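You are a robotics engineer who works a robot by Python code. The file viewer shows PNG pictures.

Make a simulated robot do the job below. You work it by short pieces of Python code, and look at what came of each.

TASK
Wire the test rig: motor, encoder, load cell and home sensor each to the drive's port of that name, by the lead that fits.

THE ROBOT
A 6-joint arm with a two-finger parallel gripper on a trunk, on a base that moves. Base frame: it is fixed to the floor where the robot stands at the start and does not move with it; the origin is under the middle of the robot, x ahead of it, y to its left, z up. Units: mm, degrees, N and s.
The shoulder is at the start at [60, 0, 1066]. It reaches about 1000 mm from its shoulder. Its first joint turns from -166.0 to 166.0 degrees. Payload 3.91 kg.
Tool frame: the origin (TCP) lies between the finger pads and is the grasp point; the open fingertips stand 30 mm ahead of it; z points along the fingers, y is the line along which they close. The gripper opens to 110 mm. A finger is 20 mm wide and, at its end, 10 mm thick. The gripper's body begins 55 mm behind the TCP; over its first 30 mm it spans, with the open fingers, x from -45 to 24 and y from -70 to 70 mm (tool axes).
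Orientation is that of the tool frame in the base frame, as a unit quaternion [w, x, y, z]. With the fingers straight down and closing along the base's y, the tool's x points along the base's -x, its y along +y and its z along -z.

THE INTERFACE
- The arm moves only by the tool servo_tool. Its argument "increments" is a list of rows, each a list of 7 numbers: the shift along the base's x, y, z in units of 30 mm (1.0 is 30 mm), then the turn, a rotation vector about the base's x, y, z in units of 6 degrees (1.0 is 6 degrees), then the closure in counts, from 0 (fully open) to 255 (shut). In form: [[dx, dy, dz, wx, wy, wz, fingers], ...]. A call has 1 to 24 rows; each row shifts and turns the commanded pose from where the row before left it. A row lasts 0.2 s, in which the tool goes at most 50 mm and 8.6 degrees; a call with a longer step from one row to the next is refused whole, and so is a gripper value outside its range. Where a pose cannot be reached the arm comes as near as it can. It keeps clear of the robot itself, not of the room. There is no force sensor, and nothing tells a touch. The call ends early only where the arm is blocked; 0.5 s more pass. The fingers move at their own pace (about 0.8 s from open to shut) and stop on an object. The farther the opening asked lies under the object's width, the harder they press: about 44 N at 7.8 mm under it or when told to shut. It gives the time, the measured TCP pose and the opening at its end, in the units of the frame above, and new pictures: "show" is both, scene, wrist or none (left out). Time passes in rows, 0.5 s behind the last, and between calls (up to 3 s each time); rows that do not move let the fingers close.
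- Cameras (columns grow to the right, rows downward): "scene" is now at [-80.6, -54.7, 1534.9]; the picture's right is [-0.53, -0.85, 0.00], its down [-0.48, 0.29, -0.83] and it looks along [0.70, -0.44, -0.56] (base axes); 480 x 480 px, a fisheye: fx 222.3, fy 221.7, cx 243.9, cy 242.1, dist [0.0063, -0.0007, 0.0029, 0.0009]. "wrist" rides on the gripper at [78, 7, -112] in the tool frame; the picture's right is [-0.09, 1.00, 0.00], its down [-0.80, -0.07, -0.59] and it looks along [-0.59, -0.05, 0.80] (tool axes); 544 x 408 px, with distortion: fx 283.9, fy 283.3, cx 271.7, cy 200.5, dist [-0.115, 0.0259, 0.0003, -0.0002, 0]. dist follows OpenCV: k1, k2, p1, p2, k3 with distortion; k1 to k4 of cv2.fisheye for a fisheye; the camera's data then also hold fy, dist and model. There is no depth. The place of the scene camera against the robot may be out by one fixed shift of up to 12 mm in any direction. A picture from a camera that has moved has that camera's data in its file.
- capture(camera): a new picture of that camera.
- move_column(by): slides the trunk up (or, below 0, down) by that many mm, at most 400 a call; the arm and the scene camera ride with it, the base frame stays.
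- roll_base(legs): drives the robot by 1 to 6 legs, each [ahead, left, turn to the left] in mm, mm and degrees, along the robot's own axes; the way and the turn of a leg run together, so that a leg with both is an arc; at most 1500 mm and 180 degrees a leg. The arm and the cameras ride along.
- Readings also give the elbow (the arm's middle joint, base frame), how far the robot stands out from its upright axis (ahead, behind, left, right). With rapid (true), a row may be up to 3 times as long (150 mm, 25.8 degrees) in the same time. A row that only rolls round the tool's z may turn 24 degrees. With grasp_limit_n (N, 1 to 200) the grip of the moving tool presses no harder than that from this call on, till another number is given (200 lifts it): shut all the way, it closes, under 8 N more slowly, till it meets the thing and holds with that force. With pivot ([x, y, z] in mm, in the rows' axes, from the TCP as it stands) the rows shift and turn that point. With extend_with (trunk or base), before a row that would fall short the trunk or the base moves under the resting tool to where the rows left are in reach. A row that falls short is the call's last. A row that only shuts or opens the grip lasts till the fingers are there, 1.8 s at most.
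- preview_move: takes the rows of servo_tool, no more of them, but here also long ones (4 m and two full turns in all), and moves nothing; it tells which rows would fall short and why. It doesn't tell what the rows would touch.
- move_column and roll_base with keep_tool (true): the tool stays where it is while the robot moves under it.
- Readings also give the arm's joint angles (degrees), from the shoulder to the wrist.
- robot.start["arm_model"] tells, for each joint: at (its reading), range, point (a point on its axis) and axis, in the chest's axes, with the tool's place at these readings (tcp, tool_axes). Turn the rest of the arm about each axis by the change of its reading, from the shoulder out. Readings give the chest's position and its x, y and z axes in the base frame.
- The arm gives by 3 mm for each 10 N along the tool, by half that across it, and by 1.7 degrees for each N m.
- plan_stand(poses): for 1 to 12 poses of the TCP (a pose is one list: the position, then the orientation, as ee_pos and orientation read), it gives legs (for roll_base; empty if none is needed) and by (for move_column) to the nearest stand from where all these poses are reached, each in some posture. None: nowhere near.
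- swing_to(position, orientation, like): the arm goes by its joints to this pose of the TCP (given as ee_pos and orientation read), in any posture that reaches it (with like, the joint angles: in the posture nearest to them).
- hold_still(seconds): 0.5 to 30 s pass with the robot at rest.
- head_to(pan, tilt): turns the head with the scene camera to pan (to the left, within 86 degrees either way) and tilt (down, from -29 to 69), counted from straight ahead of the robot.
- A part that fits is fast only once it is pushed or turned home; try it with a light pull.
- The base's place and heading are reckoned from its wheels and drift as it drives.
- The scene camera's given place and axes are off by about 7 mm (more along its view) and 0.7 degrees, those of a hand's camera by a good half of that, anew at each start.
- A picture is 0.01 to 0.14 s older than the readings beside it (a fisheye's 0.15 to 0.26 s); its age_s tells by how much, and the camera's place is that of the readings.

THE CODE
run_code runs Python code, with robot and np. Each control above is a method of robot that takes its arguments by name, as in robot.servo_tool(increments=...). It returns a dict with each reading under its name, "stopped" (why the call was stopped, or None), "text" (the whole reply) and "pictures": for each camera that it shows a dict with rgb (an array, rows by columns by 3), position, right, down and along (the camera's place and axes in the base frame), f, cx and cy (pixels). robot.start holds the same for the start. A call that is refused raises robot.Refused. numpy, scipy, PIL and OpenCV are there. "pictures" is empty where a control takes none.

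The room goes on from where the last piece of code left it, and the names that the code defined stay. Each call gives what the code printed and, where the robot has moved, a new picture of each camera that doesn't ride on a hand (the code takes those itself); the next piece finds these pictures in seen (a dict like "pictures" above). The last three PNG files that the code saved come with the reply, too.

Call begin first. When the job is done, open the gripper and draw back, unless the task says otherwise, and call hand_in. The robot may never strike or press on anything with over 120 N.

Request:
begin()

```text
The code runs in /workdir/runs/start0.
t: 0.0
ee_pos: [285.7, 237.6, 1186.5]
orientation: [0.0, 0.0, 1.0, 0.0]
grip_width: 110.1
joint angles: [-57.6, 3.2, 0.0, 95.8, 0.0, 80.9, 57.6]
elbow: [44.7, -23.8, 1500.2]
trunk travel left (down, up): [-481.0, 59.0]
robot x, y, heading: [1.6, -2.1, -0.1]
stands out: [337.0, 280.0, 321.0, 280.0]
chest position: [-0.5, 0.6, 1066.8]
chest axes: [[1.0, 0.0, 0.0001], [0.0, 1.0, -0.0005], [-0.0001, 0.0005, 1.0]]
head pan, tilt: [-31.8, 34.0]
at 0 s; pictures: scene
```

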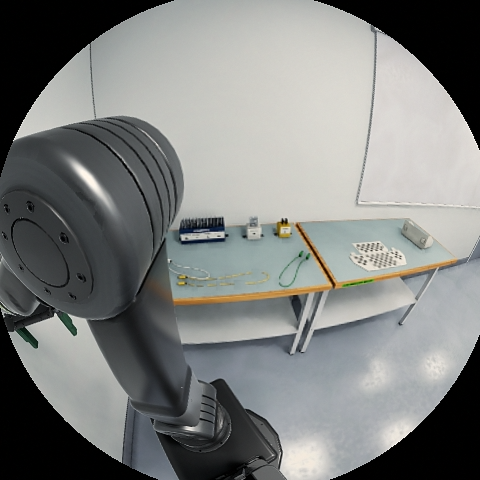

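```python
import json, cv2
from PIL import Image
def sh(d):
    return {k:(v if k!='pictures' else list(v)) for k,v in d.items()}
print(sh(robot.start))
r=robot.capture(camera='wrist')
print(sh(r))
for k,p in r['pictures'].items():
    print({a:b for a,b in p.items() if a!='rgb'})
    Image.fromarray(p['rgb']).save('w.png')
p=robot.start['pictures']['scene']
print({a:b for a,b in p.items() if a!='rgb'})
Image.fromarray(p['rgb'][190:340,150:340]).resize((1140,900),Image.BICUBIC).save('s.png')
print([m for m in dir(robot) if not m.startswith('_')])
```

```text
{'stopped': None, 'text': 't: 0.0\nee_pos: [285.7, 237.6, 1186.5]\norientation: [0.0, 0.0, 1.0, 0.0]\ngrip_width: 110.1\njoint angles: [-57.6, 3.2, 0.0, 95.8, 0.0, 80.9, 57.6]\nelbow: [44.7, -23.8, 1500.2]\ntrunk travel left (down, up): [-481.0, 59.0]\nrobot x, y, heading: [1.6, -2.1, -0.1]\nstands out: [337.0, 280.0, 321.0, 280.0]\nchest position: [-0.5, 0.6, 1066.8]\nchest axes: [[1.0, 0.0, 0.0001], [0.0, 1.0, -0.0005], [-0.0001, 0.0005, 1.0]]\nhead pan, tilt: [-31.8, 34.0]', 't': 0.0, 'ee_pos': [285.7, 237.6, 1186.5], 'orientation': [0.0, 0.0, 1.0, 0.0], 'grip_width': 110.1, 'joint angles': [-57.6, 3.2, 0.0, 95.8, 0.0, 80.9, 57.6], 'elbow': [44.7, -23.8, 1500.2], 'trunk travel left (down, up)': [-481.0, 59.0], 'robot x, y, heading': [1.6, -2.1, -0.1], 'stands out': [337.0, 280.0, 321.0, 280.0], 'chest position': [-0.5, 0.6, 1066.8], 'chest axes': [[1.0, 0.0, 0.0001], [0.0, 1.0, -0.0005], [-0.0001, 0.0005, 1.0]], 'head pan, tilt': [-31.8, 34.0], 'pictures': ['scene', 'wrist'], 'arm_model': {'at': [-57.63, 3.23, 0.0, 95.83, 0.0, 80.93, 57.63], 'range': [[-164.0, 164.0], [-84.0, 118.0], [0.0, 0.0], [2.0, 152.0], [-164.0, 164.0], [-115.0, 115.0], [-172.0, 172.0]], 'point': [[60.1, -0.4, -179.9], [60.1, -0.5, 0.1], [64.0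, 5.6, 128.9], [46.4, -22.4, 432.2], [103.1, 67.0, 364.8], [287.5, 236.4, 326.3], [287.5, 236.4, 256.3]], 'axis': [[-0.0001, 0.0005, -1.0], [-0.8446, 0.5354, 0.0003], [0.0, 0.0, 0.0], [-0.8446, 0.5354, 0.0003], [0.5287, 0.8341, -0.1572], [-0.8446, 0.5354, 0.0003], [0.0, 0.0005, -1.0]], 'slides': [False, False, False, False, False, False, False], 'tcp': [287.5, 236.5, 121.3], 'tool_axes': [[-1.0, 0.0, 0.0], [0.0, 1.0, 0.0005], [0.0, 0.0005, -1.0]]}}
{'stopped': None, 'text': 'taken', 'taken': '', 'pictures': ['wrist']}
{'position': array([ 209. ,  243. , 1299.1]), 'right': array([ 8.740e-02,  9.962e-01, -7.000e-04]), 'down': array([ 0.8011, -0.0699,  0.5946]), 'along': array([ 0.5922, -0.0525, -0.8041]), 'f': 283.9, 'cx': 271.7, 'cy': 200.5, 'fy': 283.3, 'dist': array([-0.115 ,  0.0259,  0.0003, -0.0002,  0.    ]), 'model': 'radial', 'age_s': 0.045}
{'position': array([ -80.6,  -54.7, 1534.9]), 'right': array([-5.266e-01, -8.501e-01,  4.000e-04]), 'down': array([-0.4754,  0.2941, -0.8291]), 'along': array([ 0.7048, -0.4368, -0.5591]), 'f': 222.3, 'cx': 243.9, 'cy': 242.1, 'fy': 221.7, 'dist': array([ 0.0063, -0.0007,  0.0029,  0.0009]), 'model': 'fisheye', 'age_s': 0.217}
['Refused', 'start']
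at 0 s; pictures: w.png, s.png
```

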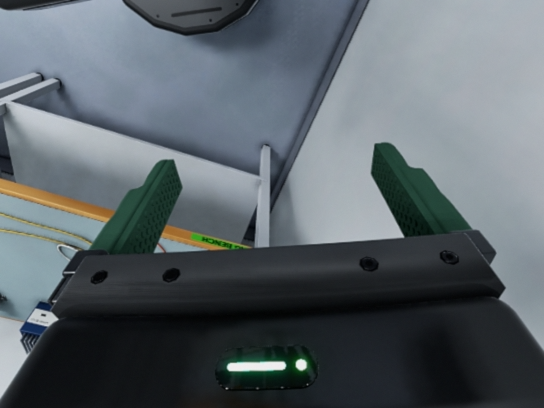

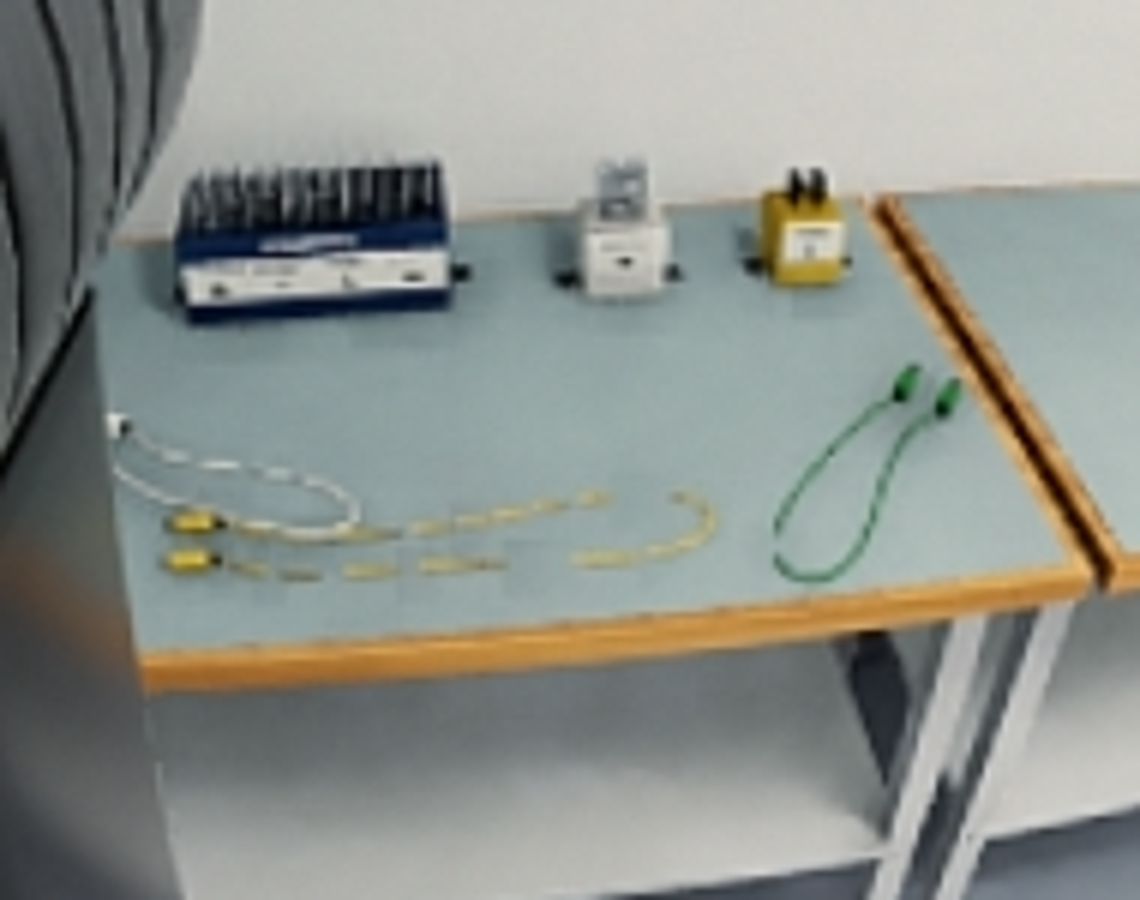

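```python
from scipy.spatial.transform import Rotation as Rot
import pickle
np.set_printoptions(precision=2,suppress=True,linewidth=150)
def camR(p): 
    M=np.array([p['right'],p['down'],p['along']]).T
    u,s,vt=np.linalg.svd(M); return u@vt
def K(p): return np.array([[p['f'],0,p['cx']],[0,p['fy'],p['cy']],[0,0,1.]])
def ray(p,uv):
    uv=np.array(uv,float).reshape(-1,1,2)
    if p['model']=='fisheye': n=cv2.fisheye.undistortPoints(uv,K(p),np.array(p['dist'],float))
    else: n=cv2.undistortPointsIter(uv,K(p),np.array(p['dist'],float),None,None,(3,50,1e-9))
    n=n.reshape(-1,2); d=np.c_[n,np.ones(len(n))]@camR(p).T
    d/=np.linalg.norm(d,axis=1)[:,None]
    return d[0] if len(d)==1 else d
def onz(p,uv,z):
    d=np.atleast_2d(ray(p,uv)); t=(z-p['position'][2])/d[:,2]
    o=p['position']+d*t[:,None]
    return o[0] if len(o)==1 else o
def proj(p,X):
    X=np.array(X,float).reshape(-1,3); c=((X-p['position'])@camR(p)).reshape(-1,1,3)
    if p['model']=='fisheye': u,_=cv2.fisheye.projectPoints(c,np.zeros(3),np.zeros(3),K(p),np.array(p['dist'],float))
    else: u,_=cv2.projectPoints(c,np.zeros(3),np.zeros(3),K(p),np.array(p['dist'],float))
    u=u.reshape(-1,2); return u[0] if len(u)==1 else u
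def tri(obs):
    A=np.zeros((3,3));b=np.zeros(3)
    for p,uv in obs:
        d=ray(p,uv);M=np.eye(3)-np.outer(d,d);A+=M;b+=M@p['position']
    X=np.linalg.solve(A,b)
    return X,[np.round(proj(p,X)-np.array(uv),1) for p,uv in obs]
p=robot.start['pictures']['scene']
for z in (700,800,900):
    print(z); print(onz(p,[[175,300],[250,295],[330,286],[296,224],[180,230],[203,242]],z))
print(onz(p,[[292,353],[303,352],[401,324],[130,440],[125,470]],0))
w=robot.start['pictures']['wrist']
print(onz(w,[[266,146],[38,76],[58,82],[365,0],[275,195]],0))
print(onz(w,[[0,185],[190,235]],800))
```

```text
700
[[  709.69  -136.23   700.  ]
 [  549.81  -481.69   700.  ]
 [  359.27  -880.37   700.  ]
 [  973.36 -1187.49   700.  ]
 [ 1364.42  -383.49   700.  ]
 [ 1119.18  -471.24   700.  ]]
800
[[  615.03  -126.46   800.  ]
 [  474.3   -430.54   800.  ]
 [  306.59  -781.47   800.  ]
 [  847.12 -1051.81   800.  ]
 [ 1191.34  -344.11   800.  ]
 [  975.47  -421.35   800.  ]]
900
[[ 520.38 -116.7   900.  ]
 [ 398.8  -379.4   900.  ]
 [ 253.9  -682.58  900.  ]
 [ 720.88 -916.13  900.  ]
 [1018.26 -304.73  900.  ]
 [ 831.77 -371.46  900.  ]]
[[  392.79  -774.       0.  ]
 [  348.55  -848.15     0.  ]
 [  -70.63 -1775.67     0.  ]
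 [  328.82   536.18     0.  ]
 [  143.24   645.83     0.  ]]
[[ 824.87  159.47    0.  ]
 [ 357.43 -854.38    0.  ]
 [ 397.45 -768.43    0.  ]
 [ 223.7   607.27    0.  ]
 [1129.09  179.97    0.  ]]
[[ 477.04 -412.6   800.  ]
 [ 663.49    3.27  800.  ]]
at 0 s; pictures: none, as the robot has not moved
```

```python
r=robot.roll_base(legs=[[0,0,-25]])
print(r['text'])
r=robot.head_to(pan=0,tilt=40)
print(r['text'])
w=robot.capture(camera='wrist')['pictures']['wrist']
Image.fromarray(w['rgb'][::-1,::-1]).save('w.png')
```

```text
t: 1.6
ee_pos: [360.7, 94.8, 1186.7]
orientation: [0.0, 0.215, 0.977, 0.0]
grip_width: 110.1
joint angles: [-57.6, 3.2, 0.0, 95.8, 0.1, 80.9, 57.6]
elbow: [33.1, -41.9, 1497.3]
trunk travel left (down, up): [-481.0, 59.0]
robot x, y, heading: [0.0, 0.4, -25.1]
stands out: [337.0, 280.0, 321.0, 280.0]
chest position: [-0.2, 0.5, 1066.8]
chest axes: [[0.9078, -0.4194, 0.0], [0.4194, 0.9078, -0.0005], [0.0002, 0.0004, 1.0]]
head pan, tilt: [-31.8, 34.0]
t: 2.9
ee_pos: [360.6, 95.0, 1186.7]
orientation: [0.0, 0.215, 0.977, 0.0]
grip_width: 110.1
joint angles: [-57.6, 3.2, 0.0, 95.8, 0.0, 80.9, 57.6]
elbow: [33.1, -41.9, 1497.3]
trunk travel left (down, up): [-481.0, 59.0]
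robot x, y, heading: [0.0, 0.4, -25.1]
stands out: [337.0, 280.0, 321.0, 280.0]
chest position: [-0.2, 0.6, 1066.8]
chest axes: [[0.9079, -0.4193, 0.0001], [0.4193, 0.9079, -0.0005], [0.0001, 0.0005, 1.0]]
head pan, tilt: [0.1, 39.9]
at 3 s; pictures: scene, w.png
```

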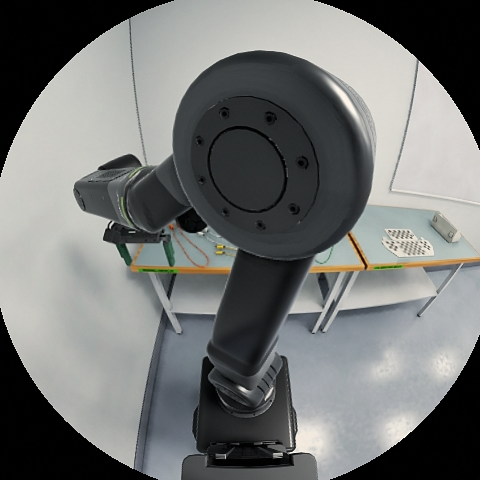

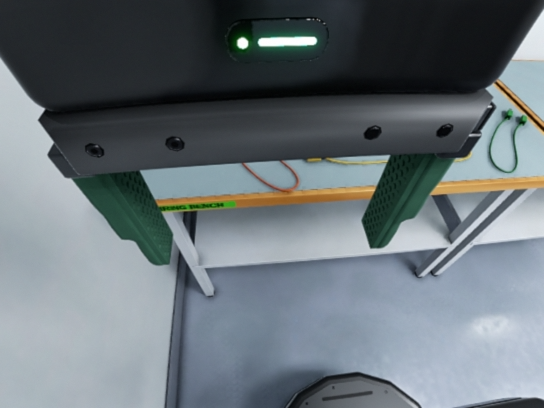

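```python
TH=np.radians(-25.0)
RT=Rot.from_euler('z',TH).as_matrix()   # table axes in base
def T2B(v): return np.array(v,float)@RT.T
def B2T(v): return np.array(v,float)@RT
def q2R(q): return Rot.from_quat([q[1],q[2],q[3],q[0]]).as_matrix()
def R2q(R): q=Rot.from_matrix(R).as_quat(); return [float(q[3]),float(q[0]),float(q[1]),float(q[2])]
RD=np.diag([-1.,1,-1])
def ori(yaw=0,tilt=0,roll=0):
    # table-frame orientation; tilt>0: fingers lean forward
    return Rot.from_euler('z',yaw,degrees=True).as_matrix()@Rot.from_euler('x',roll,degrees=True).as_matrix()@Rot.from_euler('y',-tilt,degrees=True).as_matrix()@RD
S={'g':0}
def upd(r):
    S['r']=r; S['p']=B2T(r['ee_pos']); S['R']=RT.T@q2R(r['orientation']); S['w']=r['grip_width']
    if r['stopped']: print('STOPPED',r['stopped'])
def ypr(R):
    e=Rot.from_matrix(R@RD.T).as_euler('ZXY',degrees=True); return np.array([e[0],-e[2],e[1]])
def st(tag=''):
    print(tag,'t',S['r']['t'],'p',S['p'],'yaw,tilt,roll',ypr(S['R']),'w',S['w'],'j',S['r']['joint angles'])
def mkrows(p0,R0,p1,R1,g,step=25,astep=5):
    d=T2B(np.array(p1,float)-p0); w=T2B(Rot.from_matrix(R1@R0.T).as_rotvec(degrees=True))
    n=max(1,int(np.ceil(max(np.linalg.norm(d)/step,np.linalg.norm(w)/astep))))
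    return [[*map(float,d/n/30),*map(float,w/n/6),g]]*n
def send(rows,**kw):
    for i in range(0,len(rows),24):
        r=robot.servo_tool(increments=rows[i:i+24],**kw); upd(r)
        if r['stopped']: print(r['text']); break
    return r
def Tcam(p):
    q=dict(p)
    for k in ('position','right','down','along'): q[k]=B2T(p[k])
    return q
PIC={}
def snap(name,cam='wrist',scale=2,save=True):
    p=Tcam(robot.capture(camera=cam)['pictures'][cam]); p['tp']=S['p'].copy(); p['tR']=S['R'].copy(); p['w']=S['w']; PIC[name]=p
    if save:
        im=Image.fromarray(p['rgb']); im.resize((im.width*scale,im.height*scale),Image.BICUBIC).save(name+'.png')
    return p
upd(r); st()
rows=mkrows(S['p'],S['R'],[520,100,1180],ori(0,20),0)
print(robot.preview_move(increments=rows)['text'])
r=send(rows); st()
snap('a1')
```

```text
t 2.9 p [ 286.67  238.5  1186.7 ] yaw,tilt,roll [ 0.18 -0.    0.  ] w 110.1 j [-57.6, 3.2, 0.0, 95.8, 0.0, 80.9, 57.6]
every row is in reach
 t 5.8 p [ 520.72   97.17 1180.  ] yaw,tilt,roll [ 0.16 19.79  0.11] w 110.1 j [-22.9, 14.0, 0.0, 89.6, -9.0, 58.2, 26.4]
at 6 s; pictures: scene, a1.png
```

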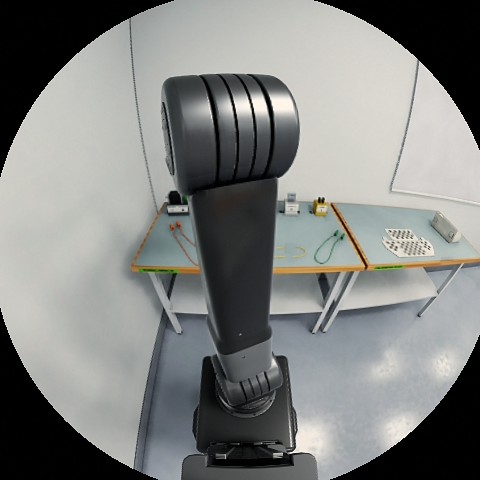

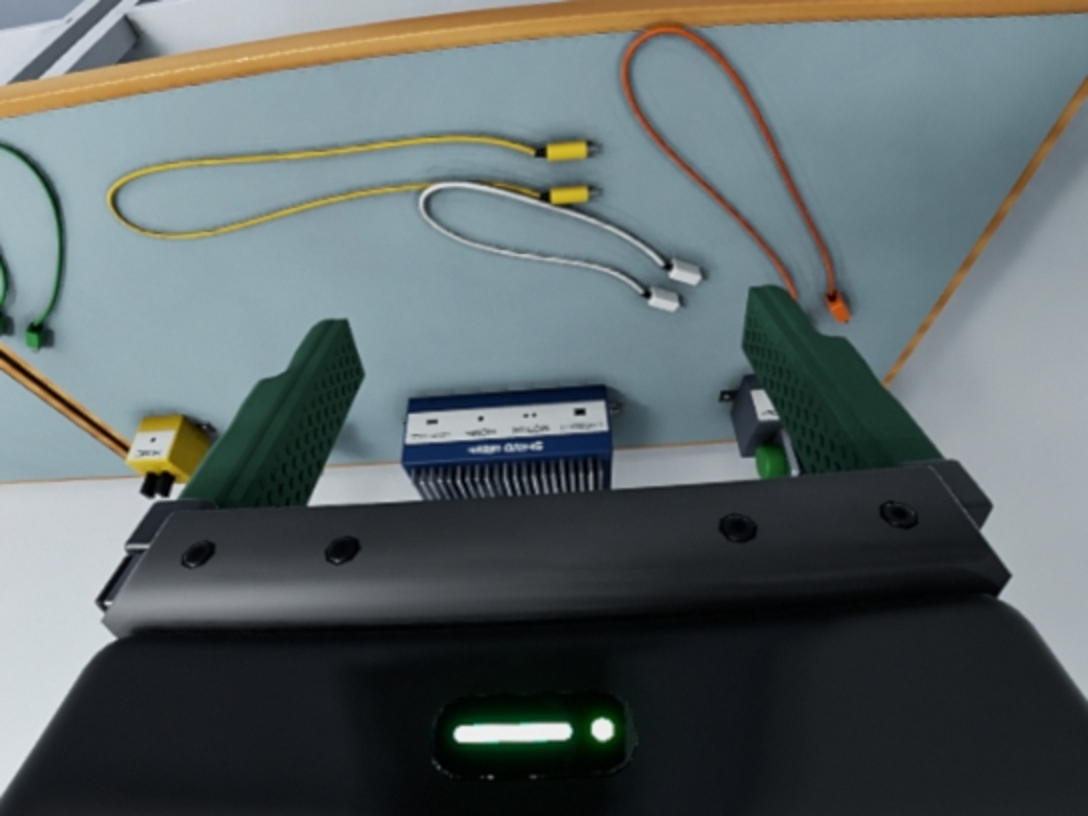

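```python
from PIL import ImageDraw
def view(name,box=None,scale=None,out=None,marks=None,flip=True,gamma=1.0,tick=None):
    # upright (180-degree turned) crop, ticks in raw pixel coords
    p=PIC[name]; a=p['rgb']; H,W=a.shape[:2]
    if box is None: box=(0,0,W,H)
    x0,y0,x1,y1=[int(round(b)) for b in box]; x0=max(0,x0);y0=max(0,y0);x1=min(W,x1);y1=min(H,y1)
    if scale is None: scale=max(1,int(1100/max(x1-x0,y1-y0)))
    c=a[y0:y1,x0:x1]
    if gamma!=1: c=(255*(c/255.)**gamma).astype(np.uint8)
    if flip: c=c[::-1,::-1]
    im=Image.fromarray(np.ascontiguousarray(c)).resize(((x1-x0)*scale,(y1-y0)*scale),Image.BICUBIC)
    d=ImageDraw.Draw(im)
    def f(u,v):
        return ((x1-0.5-u)*scale,(y1-0.5-v)*scale) if flip else ((u-x0+0.5)*scale,(v-y0+0.5)*scale)
    t=tick or (50 if scale<=3 else 20 if scale<=5 else 10)
    for u in range(-(-x0//t)*t,x1,t):
        X=f(u,0)[0]; d.line([X,0,X,8],fill=(255,0,0)); d.text((X+2,8),str(u),fill=(255,0,0))
    for v in range(-(-y0//t)*t,y1,t):
        Y=f(0,v)[1]; d.line([0,Y,8,Y],fill=(255,0,0)); d.text((10,Y-5),str(v),fill=(255,0,0))
    if marks is not None:
        for m in np.atleast_2d(marks):
            X,Y=f(*m); d.line([X-5,Y,X+5,Y],fill=(255,0,255)); d.line([X,Y-5,X,Y+5],fill=(255,0,255))
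    im.save(out or name+'.png')
    p['disp']=(x0,y0,x1,y1,scale,flip)
    return im
def D(name,X,Y,disp=None):
    x0,y0,x1,y1,s,flip=disp or PIC[name]['disp']
    return np.array([x1-0.5-X/s,y1-0.5-Y/s]) if flip else np.array([X/s+x0-0.5,Y/s+y0-0.5])
def go(p,R=None,g=None,step=25,astep=5,**kw):
    if g is not None: S['g']=g
    R=S['R'] if R is None else R
    return send(mkrows(S['p'],S['R'],p,R,S['g'],step,astep),**kw)
view('a1')
go([560,-150,1130],ori(0,28)); st(); snap('a2'); view('a2')
go([560,300,1130],ori(0,28)); st(); snap('a3'); view('a3')
```

```text
t 9.0 p [ 558.41 -147.86 1130.7 ] yaw,tilt,roll [-0.21 27.97  0.09] w 110.1 j [11.6, 20.3, 0.0, 88.9, 7.7, 43.4, -15.6]
 t 13.8 p [ 561.28  299.35 1129.7 ] yaw,tilt,roll [-0.25 27.88 -0.04] w 110.1 j [-43.1, 29.9, 0.0, 81.4, -24.9, 50.2, 56.5]
at 14 s; pictures: scene, a1.png, a2.png, a3.png
```

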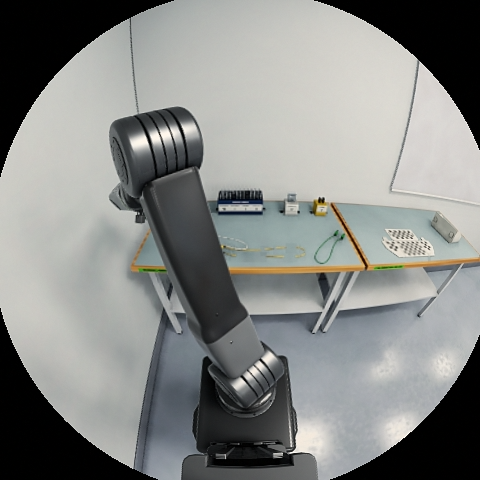

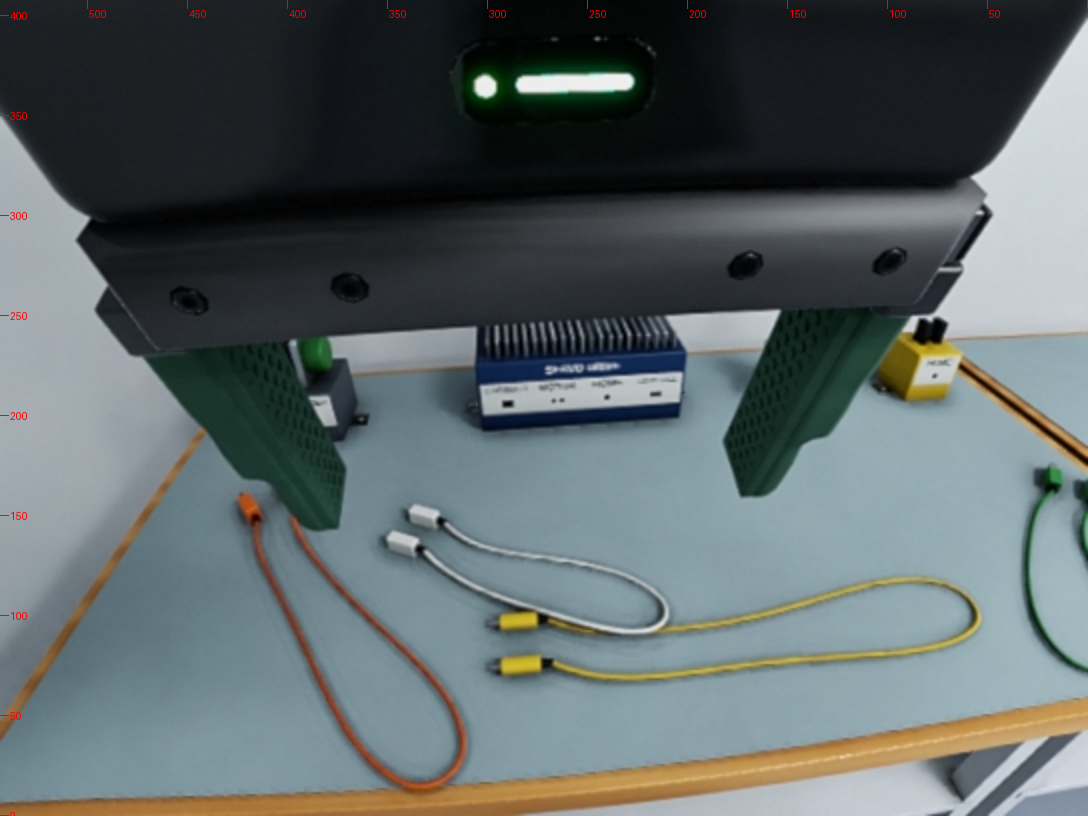

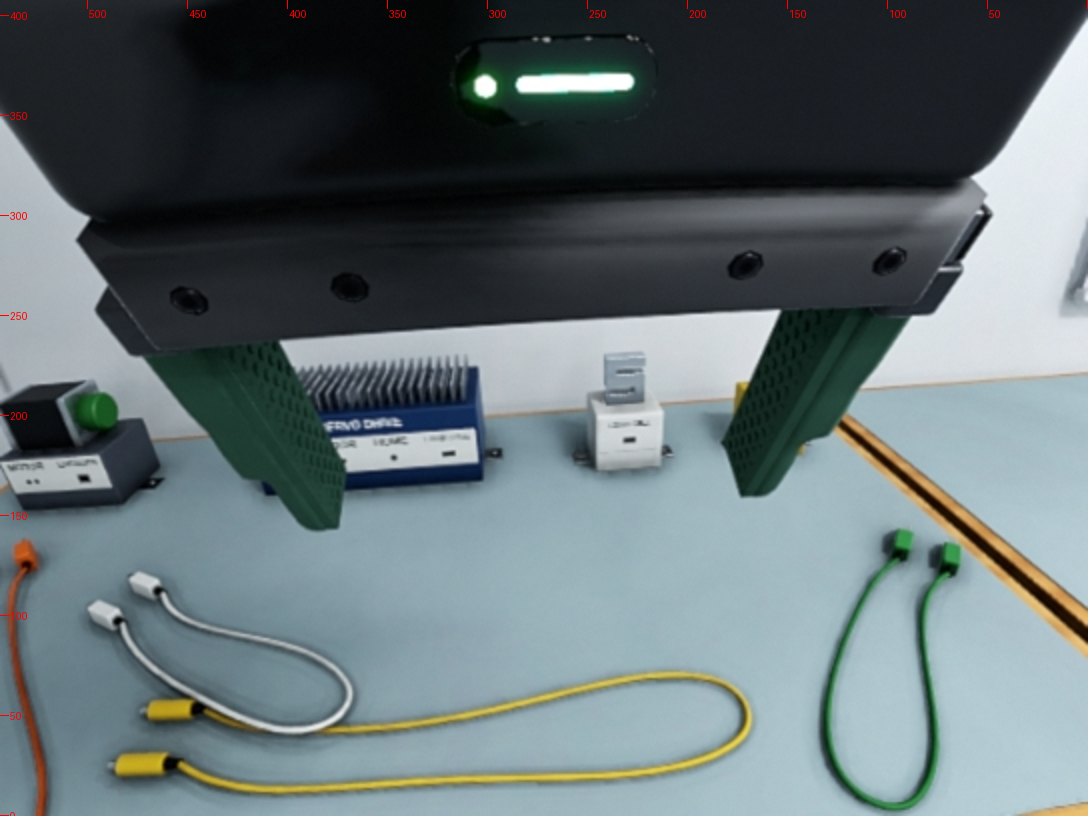

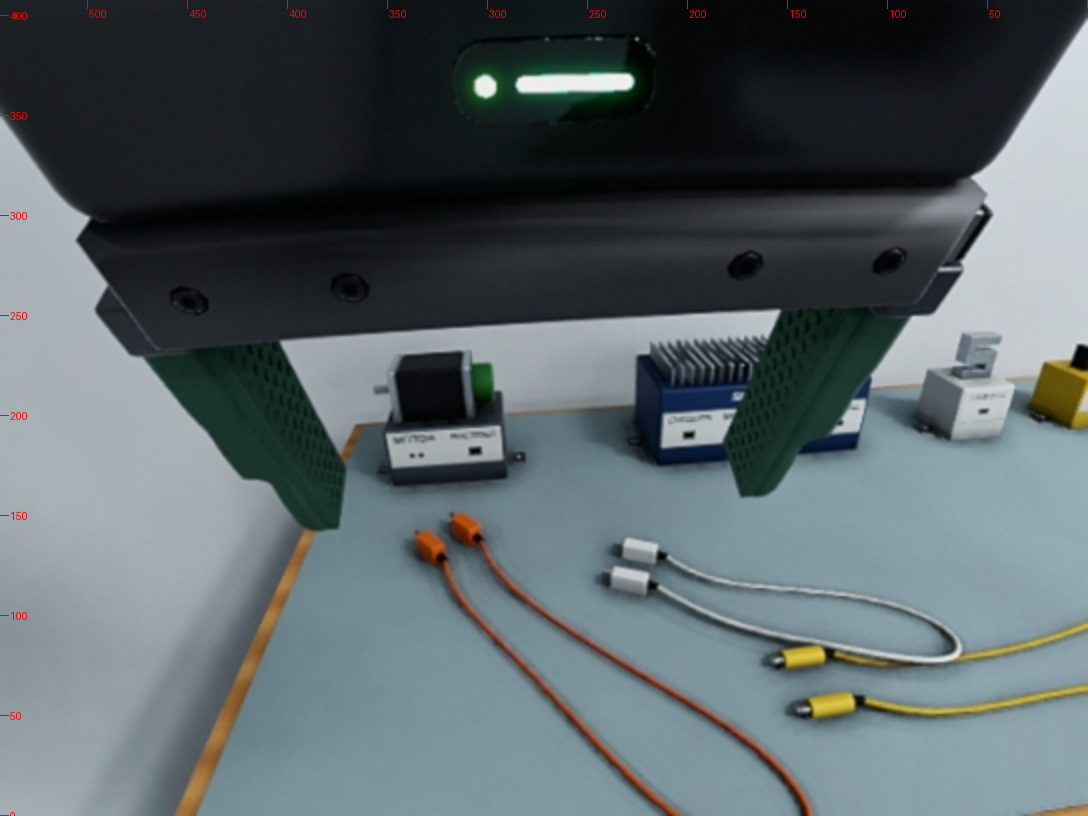

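```python
def TR(*a):
    return tri([(PIC[a[i]],D(a[i],*a[i+1])) for i in range(0,len(a),2)])
print('drive enc',TR('a1',(508,404),'a3',(688,435)))
print('drive lc',TR('a1',(656,394),'a2',(449,454)))
print('drive home',TR('a1',(607,397),'a2',(394,457)))
print('m enc',TR('a2',(84,478),'a3',(475,451)))
print('m mot',TR('a2',(33,482),'a3',(417,456)))
print('lc',TR('a2',(629,440),'a3',(984,411)))
print('white1',TR('a1',(424,516),'a2',(144,585),'a3',(640,551)))
print('white2',TR('a1',(403,543),'a2',(104,615),'a3',(630,580)))
print('y1',TR('a1',(519,621),'a2',(170,710),'a3',(802,657)))
print('y2',TR('a1',(521,665),'a2',(142,764),'a3',(832,705)))
print('o1',TR('a1',(248,507),'a3',(430,546)))
print('o2',TR('a2',(25,555),'a3',(465,528)))
print('g1',TR('a1',(1052,477),'a2',(902,544)))
print('corner',TR('a1',(482,430),'a3',(659,463)))
```

```text
drive enc (array([987.76, 110.98, 889.37]), [array([0. , 0.1]), array([-0. , -0.1])])
drive lc (array([983.45, -69.07, 891.18]), [array([ 0. , -0.1]), array([-0. ,  0.1])])
drive home (array([984.11,  -8.79, 891.72]), [array([-0. ,  0.1]), array([ 0. , -0.1])])
m enc (array([985.08, 349.97, 891.84]), [array([-0., -0.]), array([0., 0.])])
m mot (array([984.16, 413.31, 891.52]), [array([-0., -0.]), array([0., 0.])])
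lc (array([ 981.63, -267.55,  892.18]), [array([-0. , -0.1]), array([0. , 0.1])])
white1 (array([831.19, 202.15, 862.19]), [array([ 0.2, -0.2]), array([-0.2,  0. ]), array([-0.1,  0.2])])
white2 (array([795.24, 219.03, 862.25]), [array([ 0.2, -0.4]), array([-0.2,  0.3]), array([-0.1,  0.2])])
y1 (array([699.53, 113.19, 859.2 ]), [array([ 0.5, -0.3]), array([-0.4,  0.2]), array([-0.3,  0.1])])
y2 (array([658.41, 112.66, 859.62]), [array([-0.1, -0.3]), array([0., 0.]), array([0.2, 0.3])])
o1 (array([859.44, 390.87, 865.22]), [array([-0. , -0.1]), array([0. , 0.1])])
o2 (array([884.12, 359.75, 863.82]), [array([-0. ,  0.1]), array([-0. , -0.1])])
g1 (array([ 807.39, -488.82,  856.33]), [array([ 0. , -0.4]), array([0. , 0.4])])
corner (array([979.99, 145.05, 859.96]), [array([0.1, 0.3]), array([-0.1, -0.3])])
at 14 s; pictures: none, as the robot has not moved
```

```python
p=PIC['a1']
print(onz(p,[D('a1',*q) for q in [(5,801),(300,790),(600,765),(900,724),(1080,697)]],850))
print(onz(PIC['a3'],[D('a3',*q) for q in [(195,810),(310,545),(362,428),(560,411)]],850))
print(onz(PIC['a2'],[D('a2',*q) for q in [(1080,660),(840,432),(950,556)]],850))
print(S['r']['text'])
```

```text
[[ 579.52  479.74  850.  ]
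 [ 579.91  268.03  850.  ]
 [ 581.93   63.26  850.  ]
 [ 580.72 -157.17  850.  ]
 [ 577.13 -308.19  850.  ]]
[[ 634.39  517.4   850.  ]
 [ 893.46  515.25  850.  ]
 [1150.76  515.3   850.  ]
 [1158.75  238.94  850.  ]]
[[ 664.26 -542.61  850.  ]
 [1034.45 -558.39  850.  ]
 [ 789.03 -527.95  850.  ]]
t: 13.8
ee_pos: [635.2, 34.1, 1129.7]
orientation: [0.235, 0.212, 0.947, -0.053]
grip_width: 110.1
joint angles: [-43.1, 29.9, 0.0, 81.4, -24.9, 50.2, 56.5]
elbow: [218.4, 28.8, 1461.8]
joints allow a turn about the tool's z of: [110.0, -230.0]
trunk travel left (down, up): [-481.0, 59.0]
robot x, y, heading: [0.0, 0.4, -25.1]
stands out: [585.0, 280.0, 394.0, 280.0]
chest position: [0.8, -0.4, 1065.2]
chest axes: [[0.9079, -0.4192, -0.0008], [0.4192, 0.9079, -0.001], [0.0011, 0.0006, 1.0]]
head pan, tilt: [0.1, 39.9]
at 14 s; pictures: none, as the robot has not moved
```

```python
go([560,200,1130],ori(0,28))
r=robot.roll_base(legs=[[200,0,0]]); upd(r); print(r['text']); st()
print(B2T([*r['robot x, y, heading'][:2],0]))
go([850,380,960],ori(0,30)); st(); snap('b1'); view('b1')
```

```text
t: 16.9
ee_pos: [768.4, -138.6, 1130.5]
orientation: [0.238, 0.209, 0.947, -0.055]
grip_width: 110.1
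joint angles: [-33.9, 23.3, 0.0, 90.6, -22.4, 44.2, 46.9]
elbow: [352.4, -87.6, 1479.9]
trunk travel left (down, up): [-481.0, 59.0]
robot x, y, heading: [172.6, -81.5, -24.9]
stands out: [583.0, 280.0, 302.0, 280.0]
chest position: [178.3, -82.4, 1066.5]
chest axes: [[0.9066, -0.422, -0.001], [0.422, 0.9066, -0.0007], [0.0012, 0.0003, 1.0]]
head pan, tilt: [0.1, 39.9]
 t 16.9 p [ 754.98  199.13 1130.5 ] yaw,tilt,roll [ 0.04 28.27 -0.27] w 110.1 j [-33.9, 23.3, 0.0, 90.6, -22.4, 44.2, 46.9]
[190.87  -0.92   0.  ]
 t 19.6 p [850.46 379.58 958.9 ] yaw,tilt,roll [ 0.41 29.87  0.11] w 110.1 j [-42.4, 55.4, 0.0, 68.3, -32.7, 37.8, 65.1]
at 20 s; pictures: scene, b1.png
```

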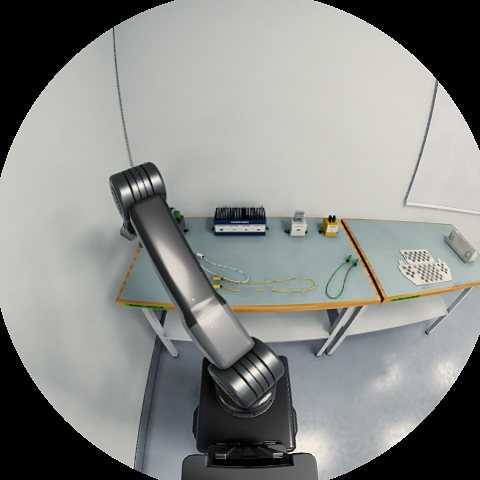

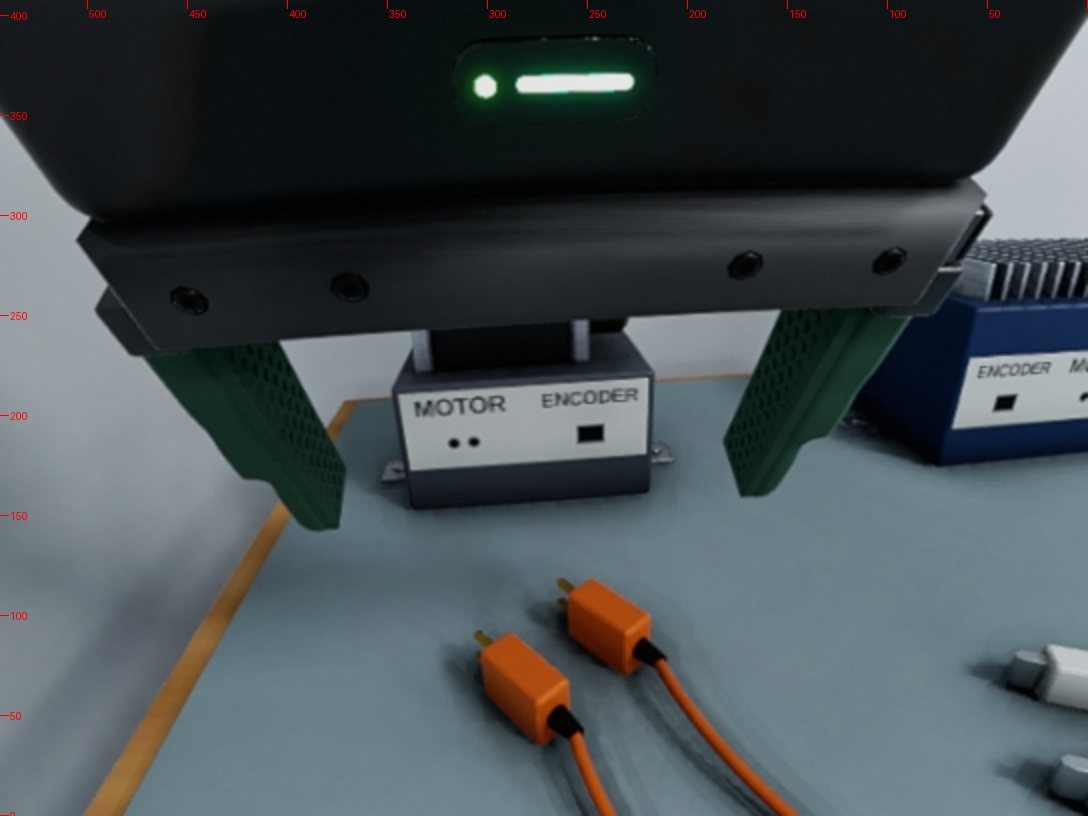

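```python
view('b1',(200,20,330,130),out='b1c.png')
go([830,215,930],ori(0,25)); st(); snap('b2'); view('b2')
go([700,115,930],ori(0,20)); st(); snap('b3'); view('b3')
```

```text
t 21.5 p [831.35 215.43 932.3 ] yaw,tilt,roll [-0.18 25.29  0.21] w 110.1 j [-29.8, 48.6, 0.0, 87.2, -30.3, 24.8, 55.6]
 t 23.8 p [698.36 114.46 930.5 ] yaw,tilt,roll [-0.03 19.77 -0.33] w 110.1 j [-25.0, 36.4, 0.0, 113.2, -34.5, 15.0, 57.3]
at 24 s; pictures: scene, b1c.png, b2.png, b3.png
```

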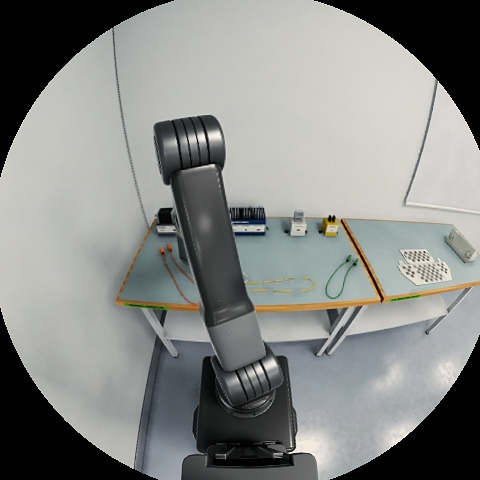

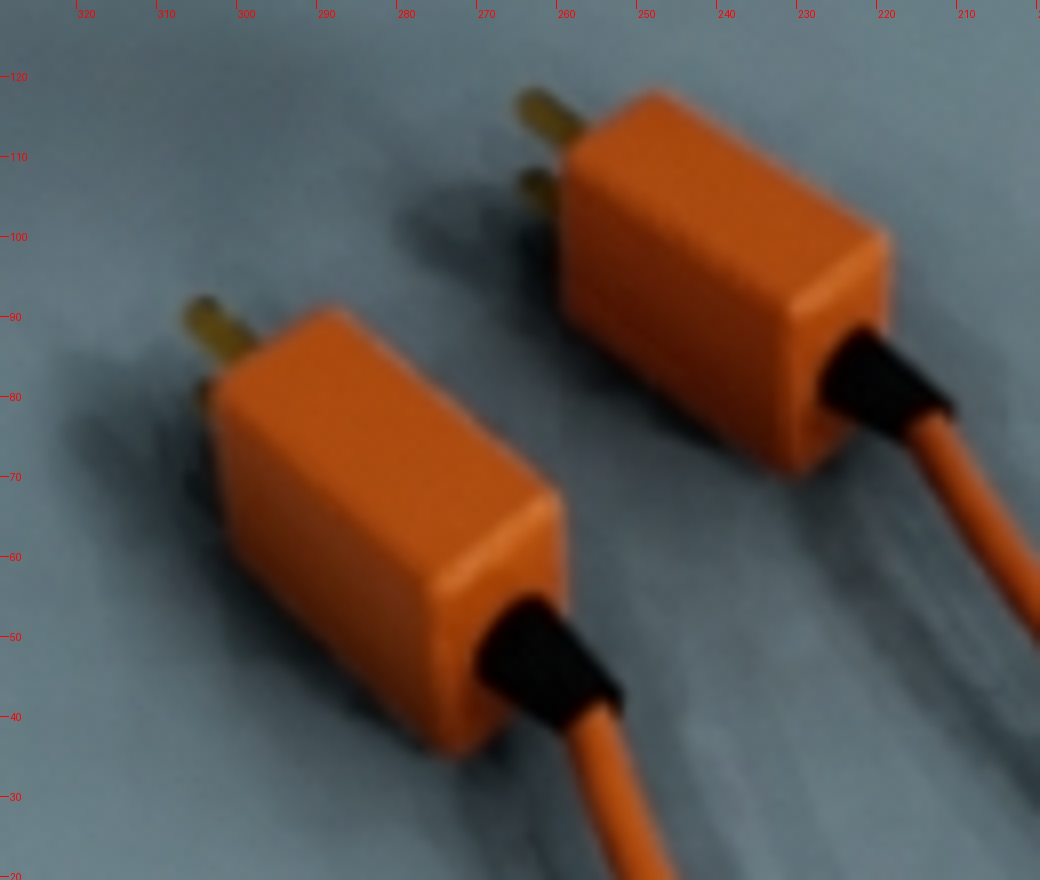

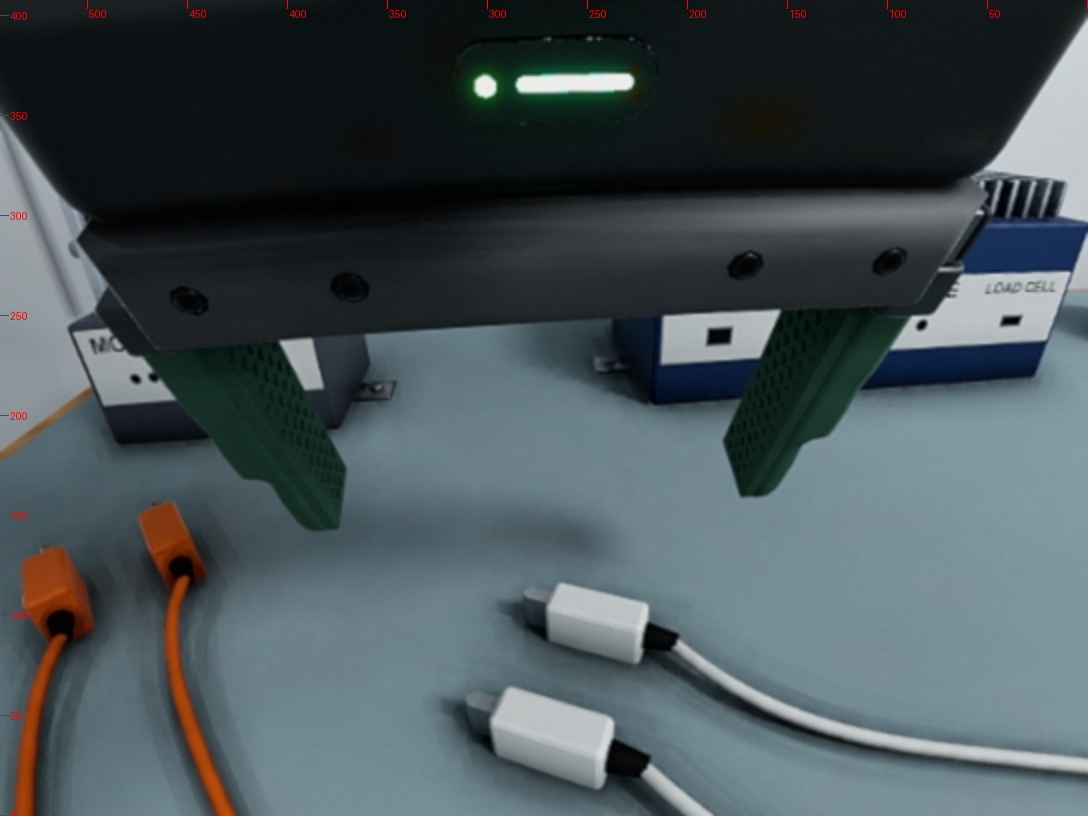

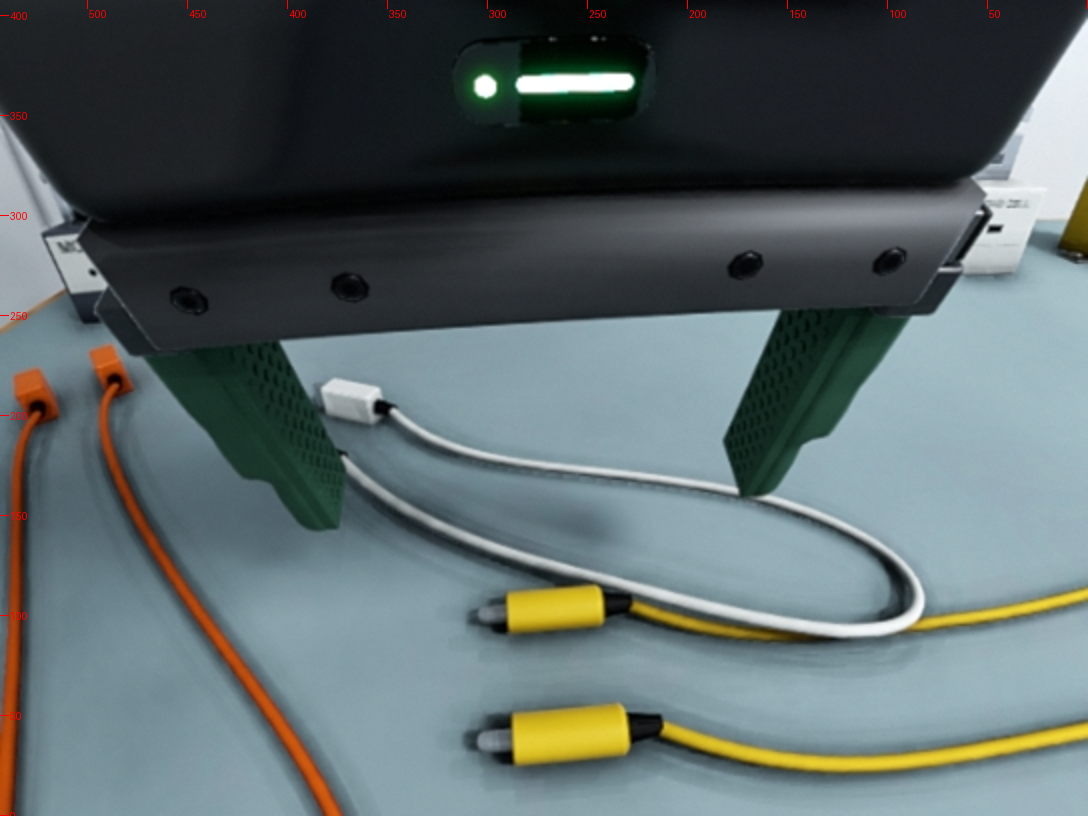

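```python
view('b2',(190,5,320,130),out='b2c.png')
go([780,-200,1000],ori(0,30))
go([830,-480,940],ori(0,25)); st(); snap('b4'); view('b4')
go([880,-330,930],ori(0,40)); st(); snap('b5'); view('b5')
```

```text
t 30.7 p [ 830.76 -480.64  936.3 ] yaw,tilt,roll [ 0.07 25.27 -0.33] w 110.1 j [39.4, 62.8, 0.0, 45.8, 19.6, 52.7, -48.9]
 t 32.5 p [ 880.25 -329.79  933.3 ] yaw,tilt,roll [-0.43 39.91  0.02] w 110.1 j [28.8, 55.1, 0.0, 65.4, 39.3, 28.8, -58.1]
at 33 s; pictures: scene, b2c.png, b4.png, b5.png
```

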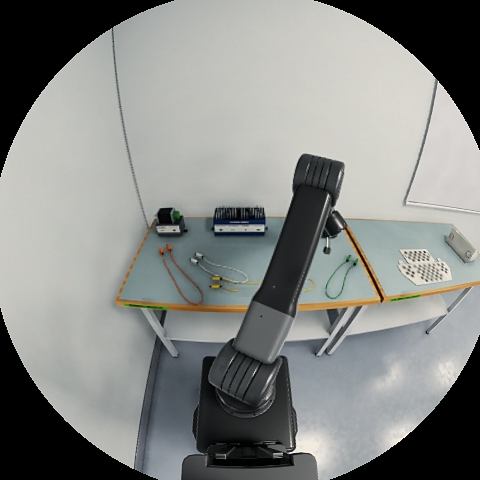

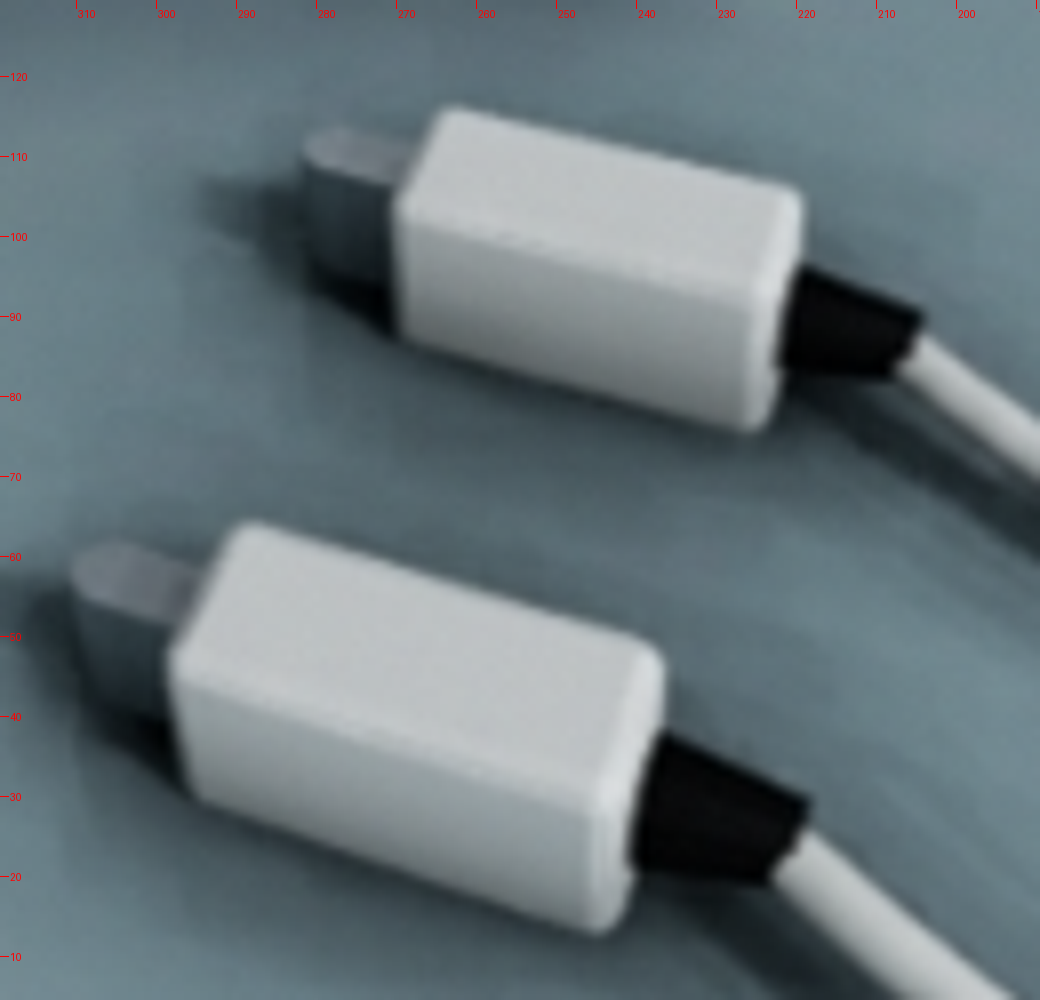

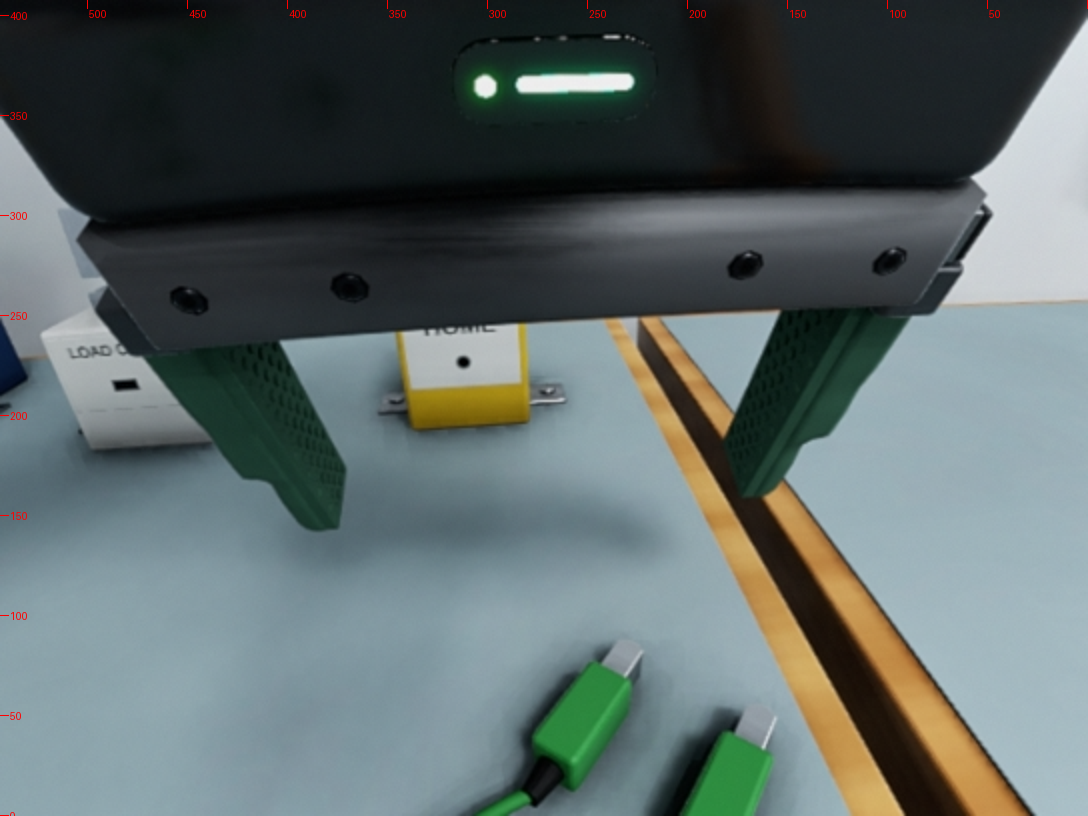

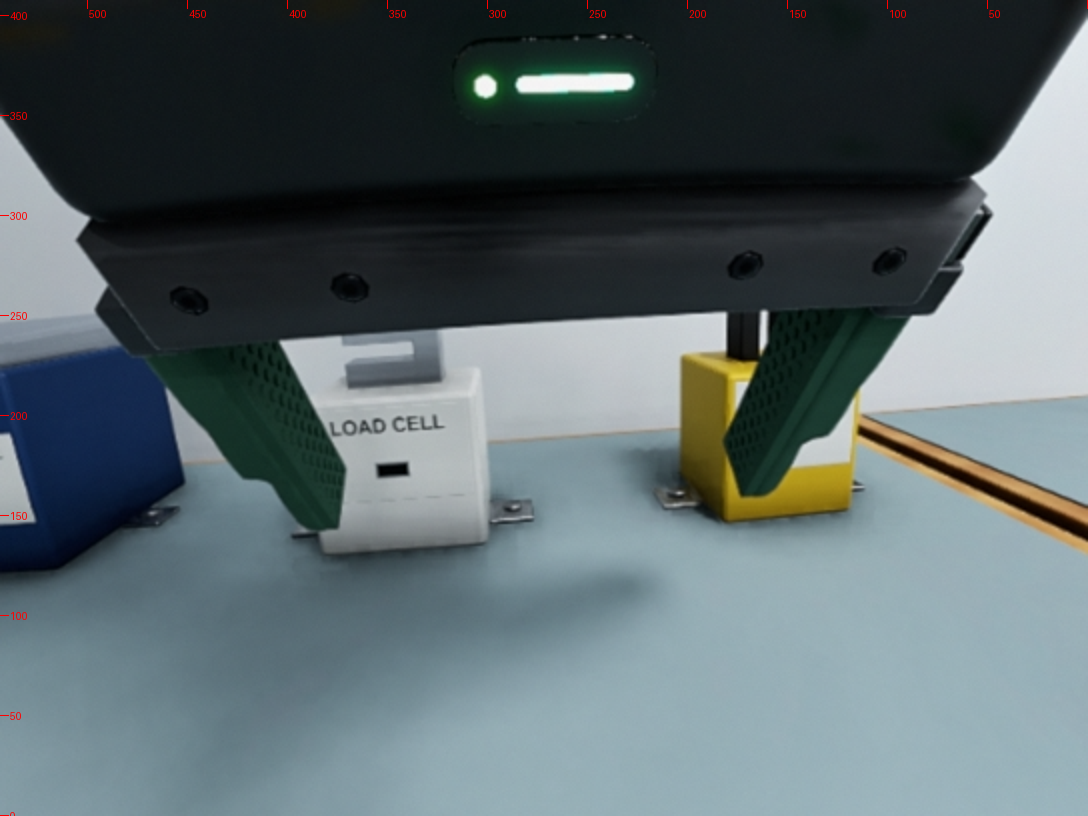

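```python
views=[([880,-40,930],(0,42,0)),([870,-60,990],(20,28,0)),([870,60,985],(-25,28,0)),([890,80,925],(0,40,0)),([850,20,950],(0,40,15)),([850,20,950],(0,40,-15)),([880,20,1010],(0,20,0))]
go([850,-200,960],ori(0,40))
for i,(p_,o_) in enumerate(views):
    go(p_,ori(*o_)); robot.hold_still(seconds=0.5); st(); snap('c%d'%i,save=False)
ims=[view('c%d'%i,scale=1,out='tmp.png') for i in range(len(views))]
M=Image.new('RGB',(544*3,408*3))
for i,im in enumerate(ims): M.paste(im,(544*(i%3),408*(i//3)))
view('c3',(150,100,400,250),out='c3c.png')
view('c0',(150,100,400,250),out='c0c.png')
M.save('m.png')
```

```text
t 36.5 p [875.65 -59.18 933.5 ] yaw,tilt,roll [ 0.59 42.05  0.23] w 110.1 j [-0.3, 47.3, 0.0, 89.6, 12.8, 1.1, -12.7]
 t 38.5 p [869.97 -59.07 992.9 ] yaw,tilt,roll [20.05 28.15  0.06] w 110.1 j [3.4, 42.4, 0.0, 78.0, 19.2, 35.0, -36.8]
 t 41.5 p [869.61  61.91 981.9 ] yaw,tilt,roll [-25.18  28.1   -0.26] w 110.1 j [-16.7, 44.6, 0.0, 85.7, -35.5, 33.1, 69.2]
 t 43.9 p [889.84  78.63 925.3 ] yaw,tilt,roll [ 0.09 39.61  0.01] w 110.1 j [-3.1, 50.3, 0.0, 92.8, -143.1, 3.4, 145.6]
 t 45.0 p [888.65  75.98 926.9 ] yaw,tilt,roll [-0.2  39.88  0.67] w 110.1 j [-1.7, 49.9, 0.0, 91.7, -155.0, 1.6, 156.9]
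 t 46.7 p [851.2   20.23 950.3 ] yaw,tilt,roll [  0.41  39.89 -14.64] w 110.1 j [-2.9, 45.0, 0.0, 102.7, -122.1, 15.2, 115.4]
 t 49.0 p [ 879.93   20.38 1009.6 ] yaw,tilt,roll [-0.11 19.97 -0.64] w 110.1 j [-9.0, 42.8, 0.0, 76.1, -5.7, 41.6, 12.9]
at 49 s; pictures: scene, c3c.png, c0c.png, m.png
```

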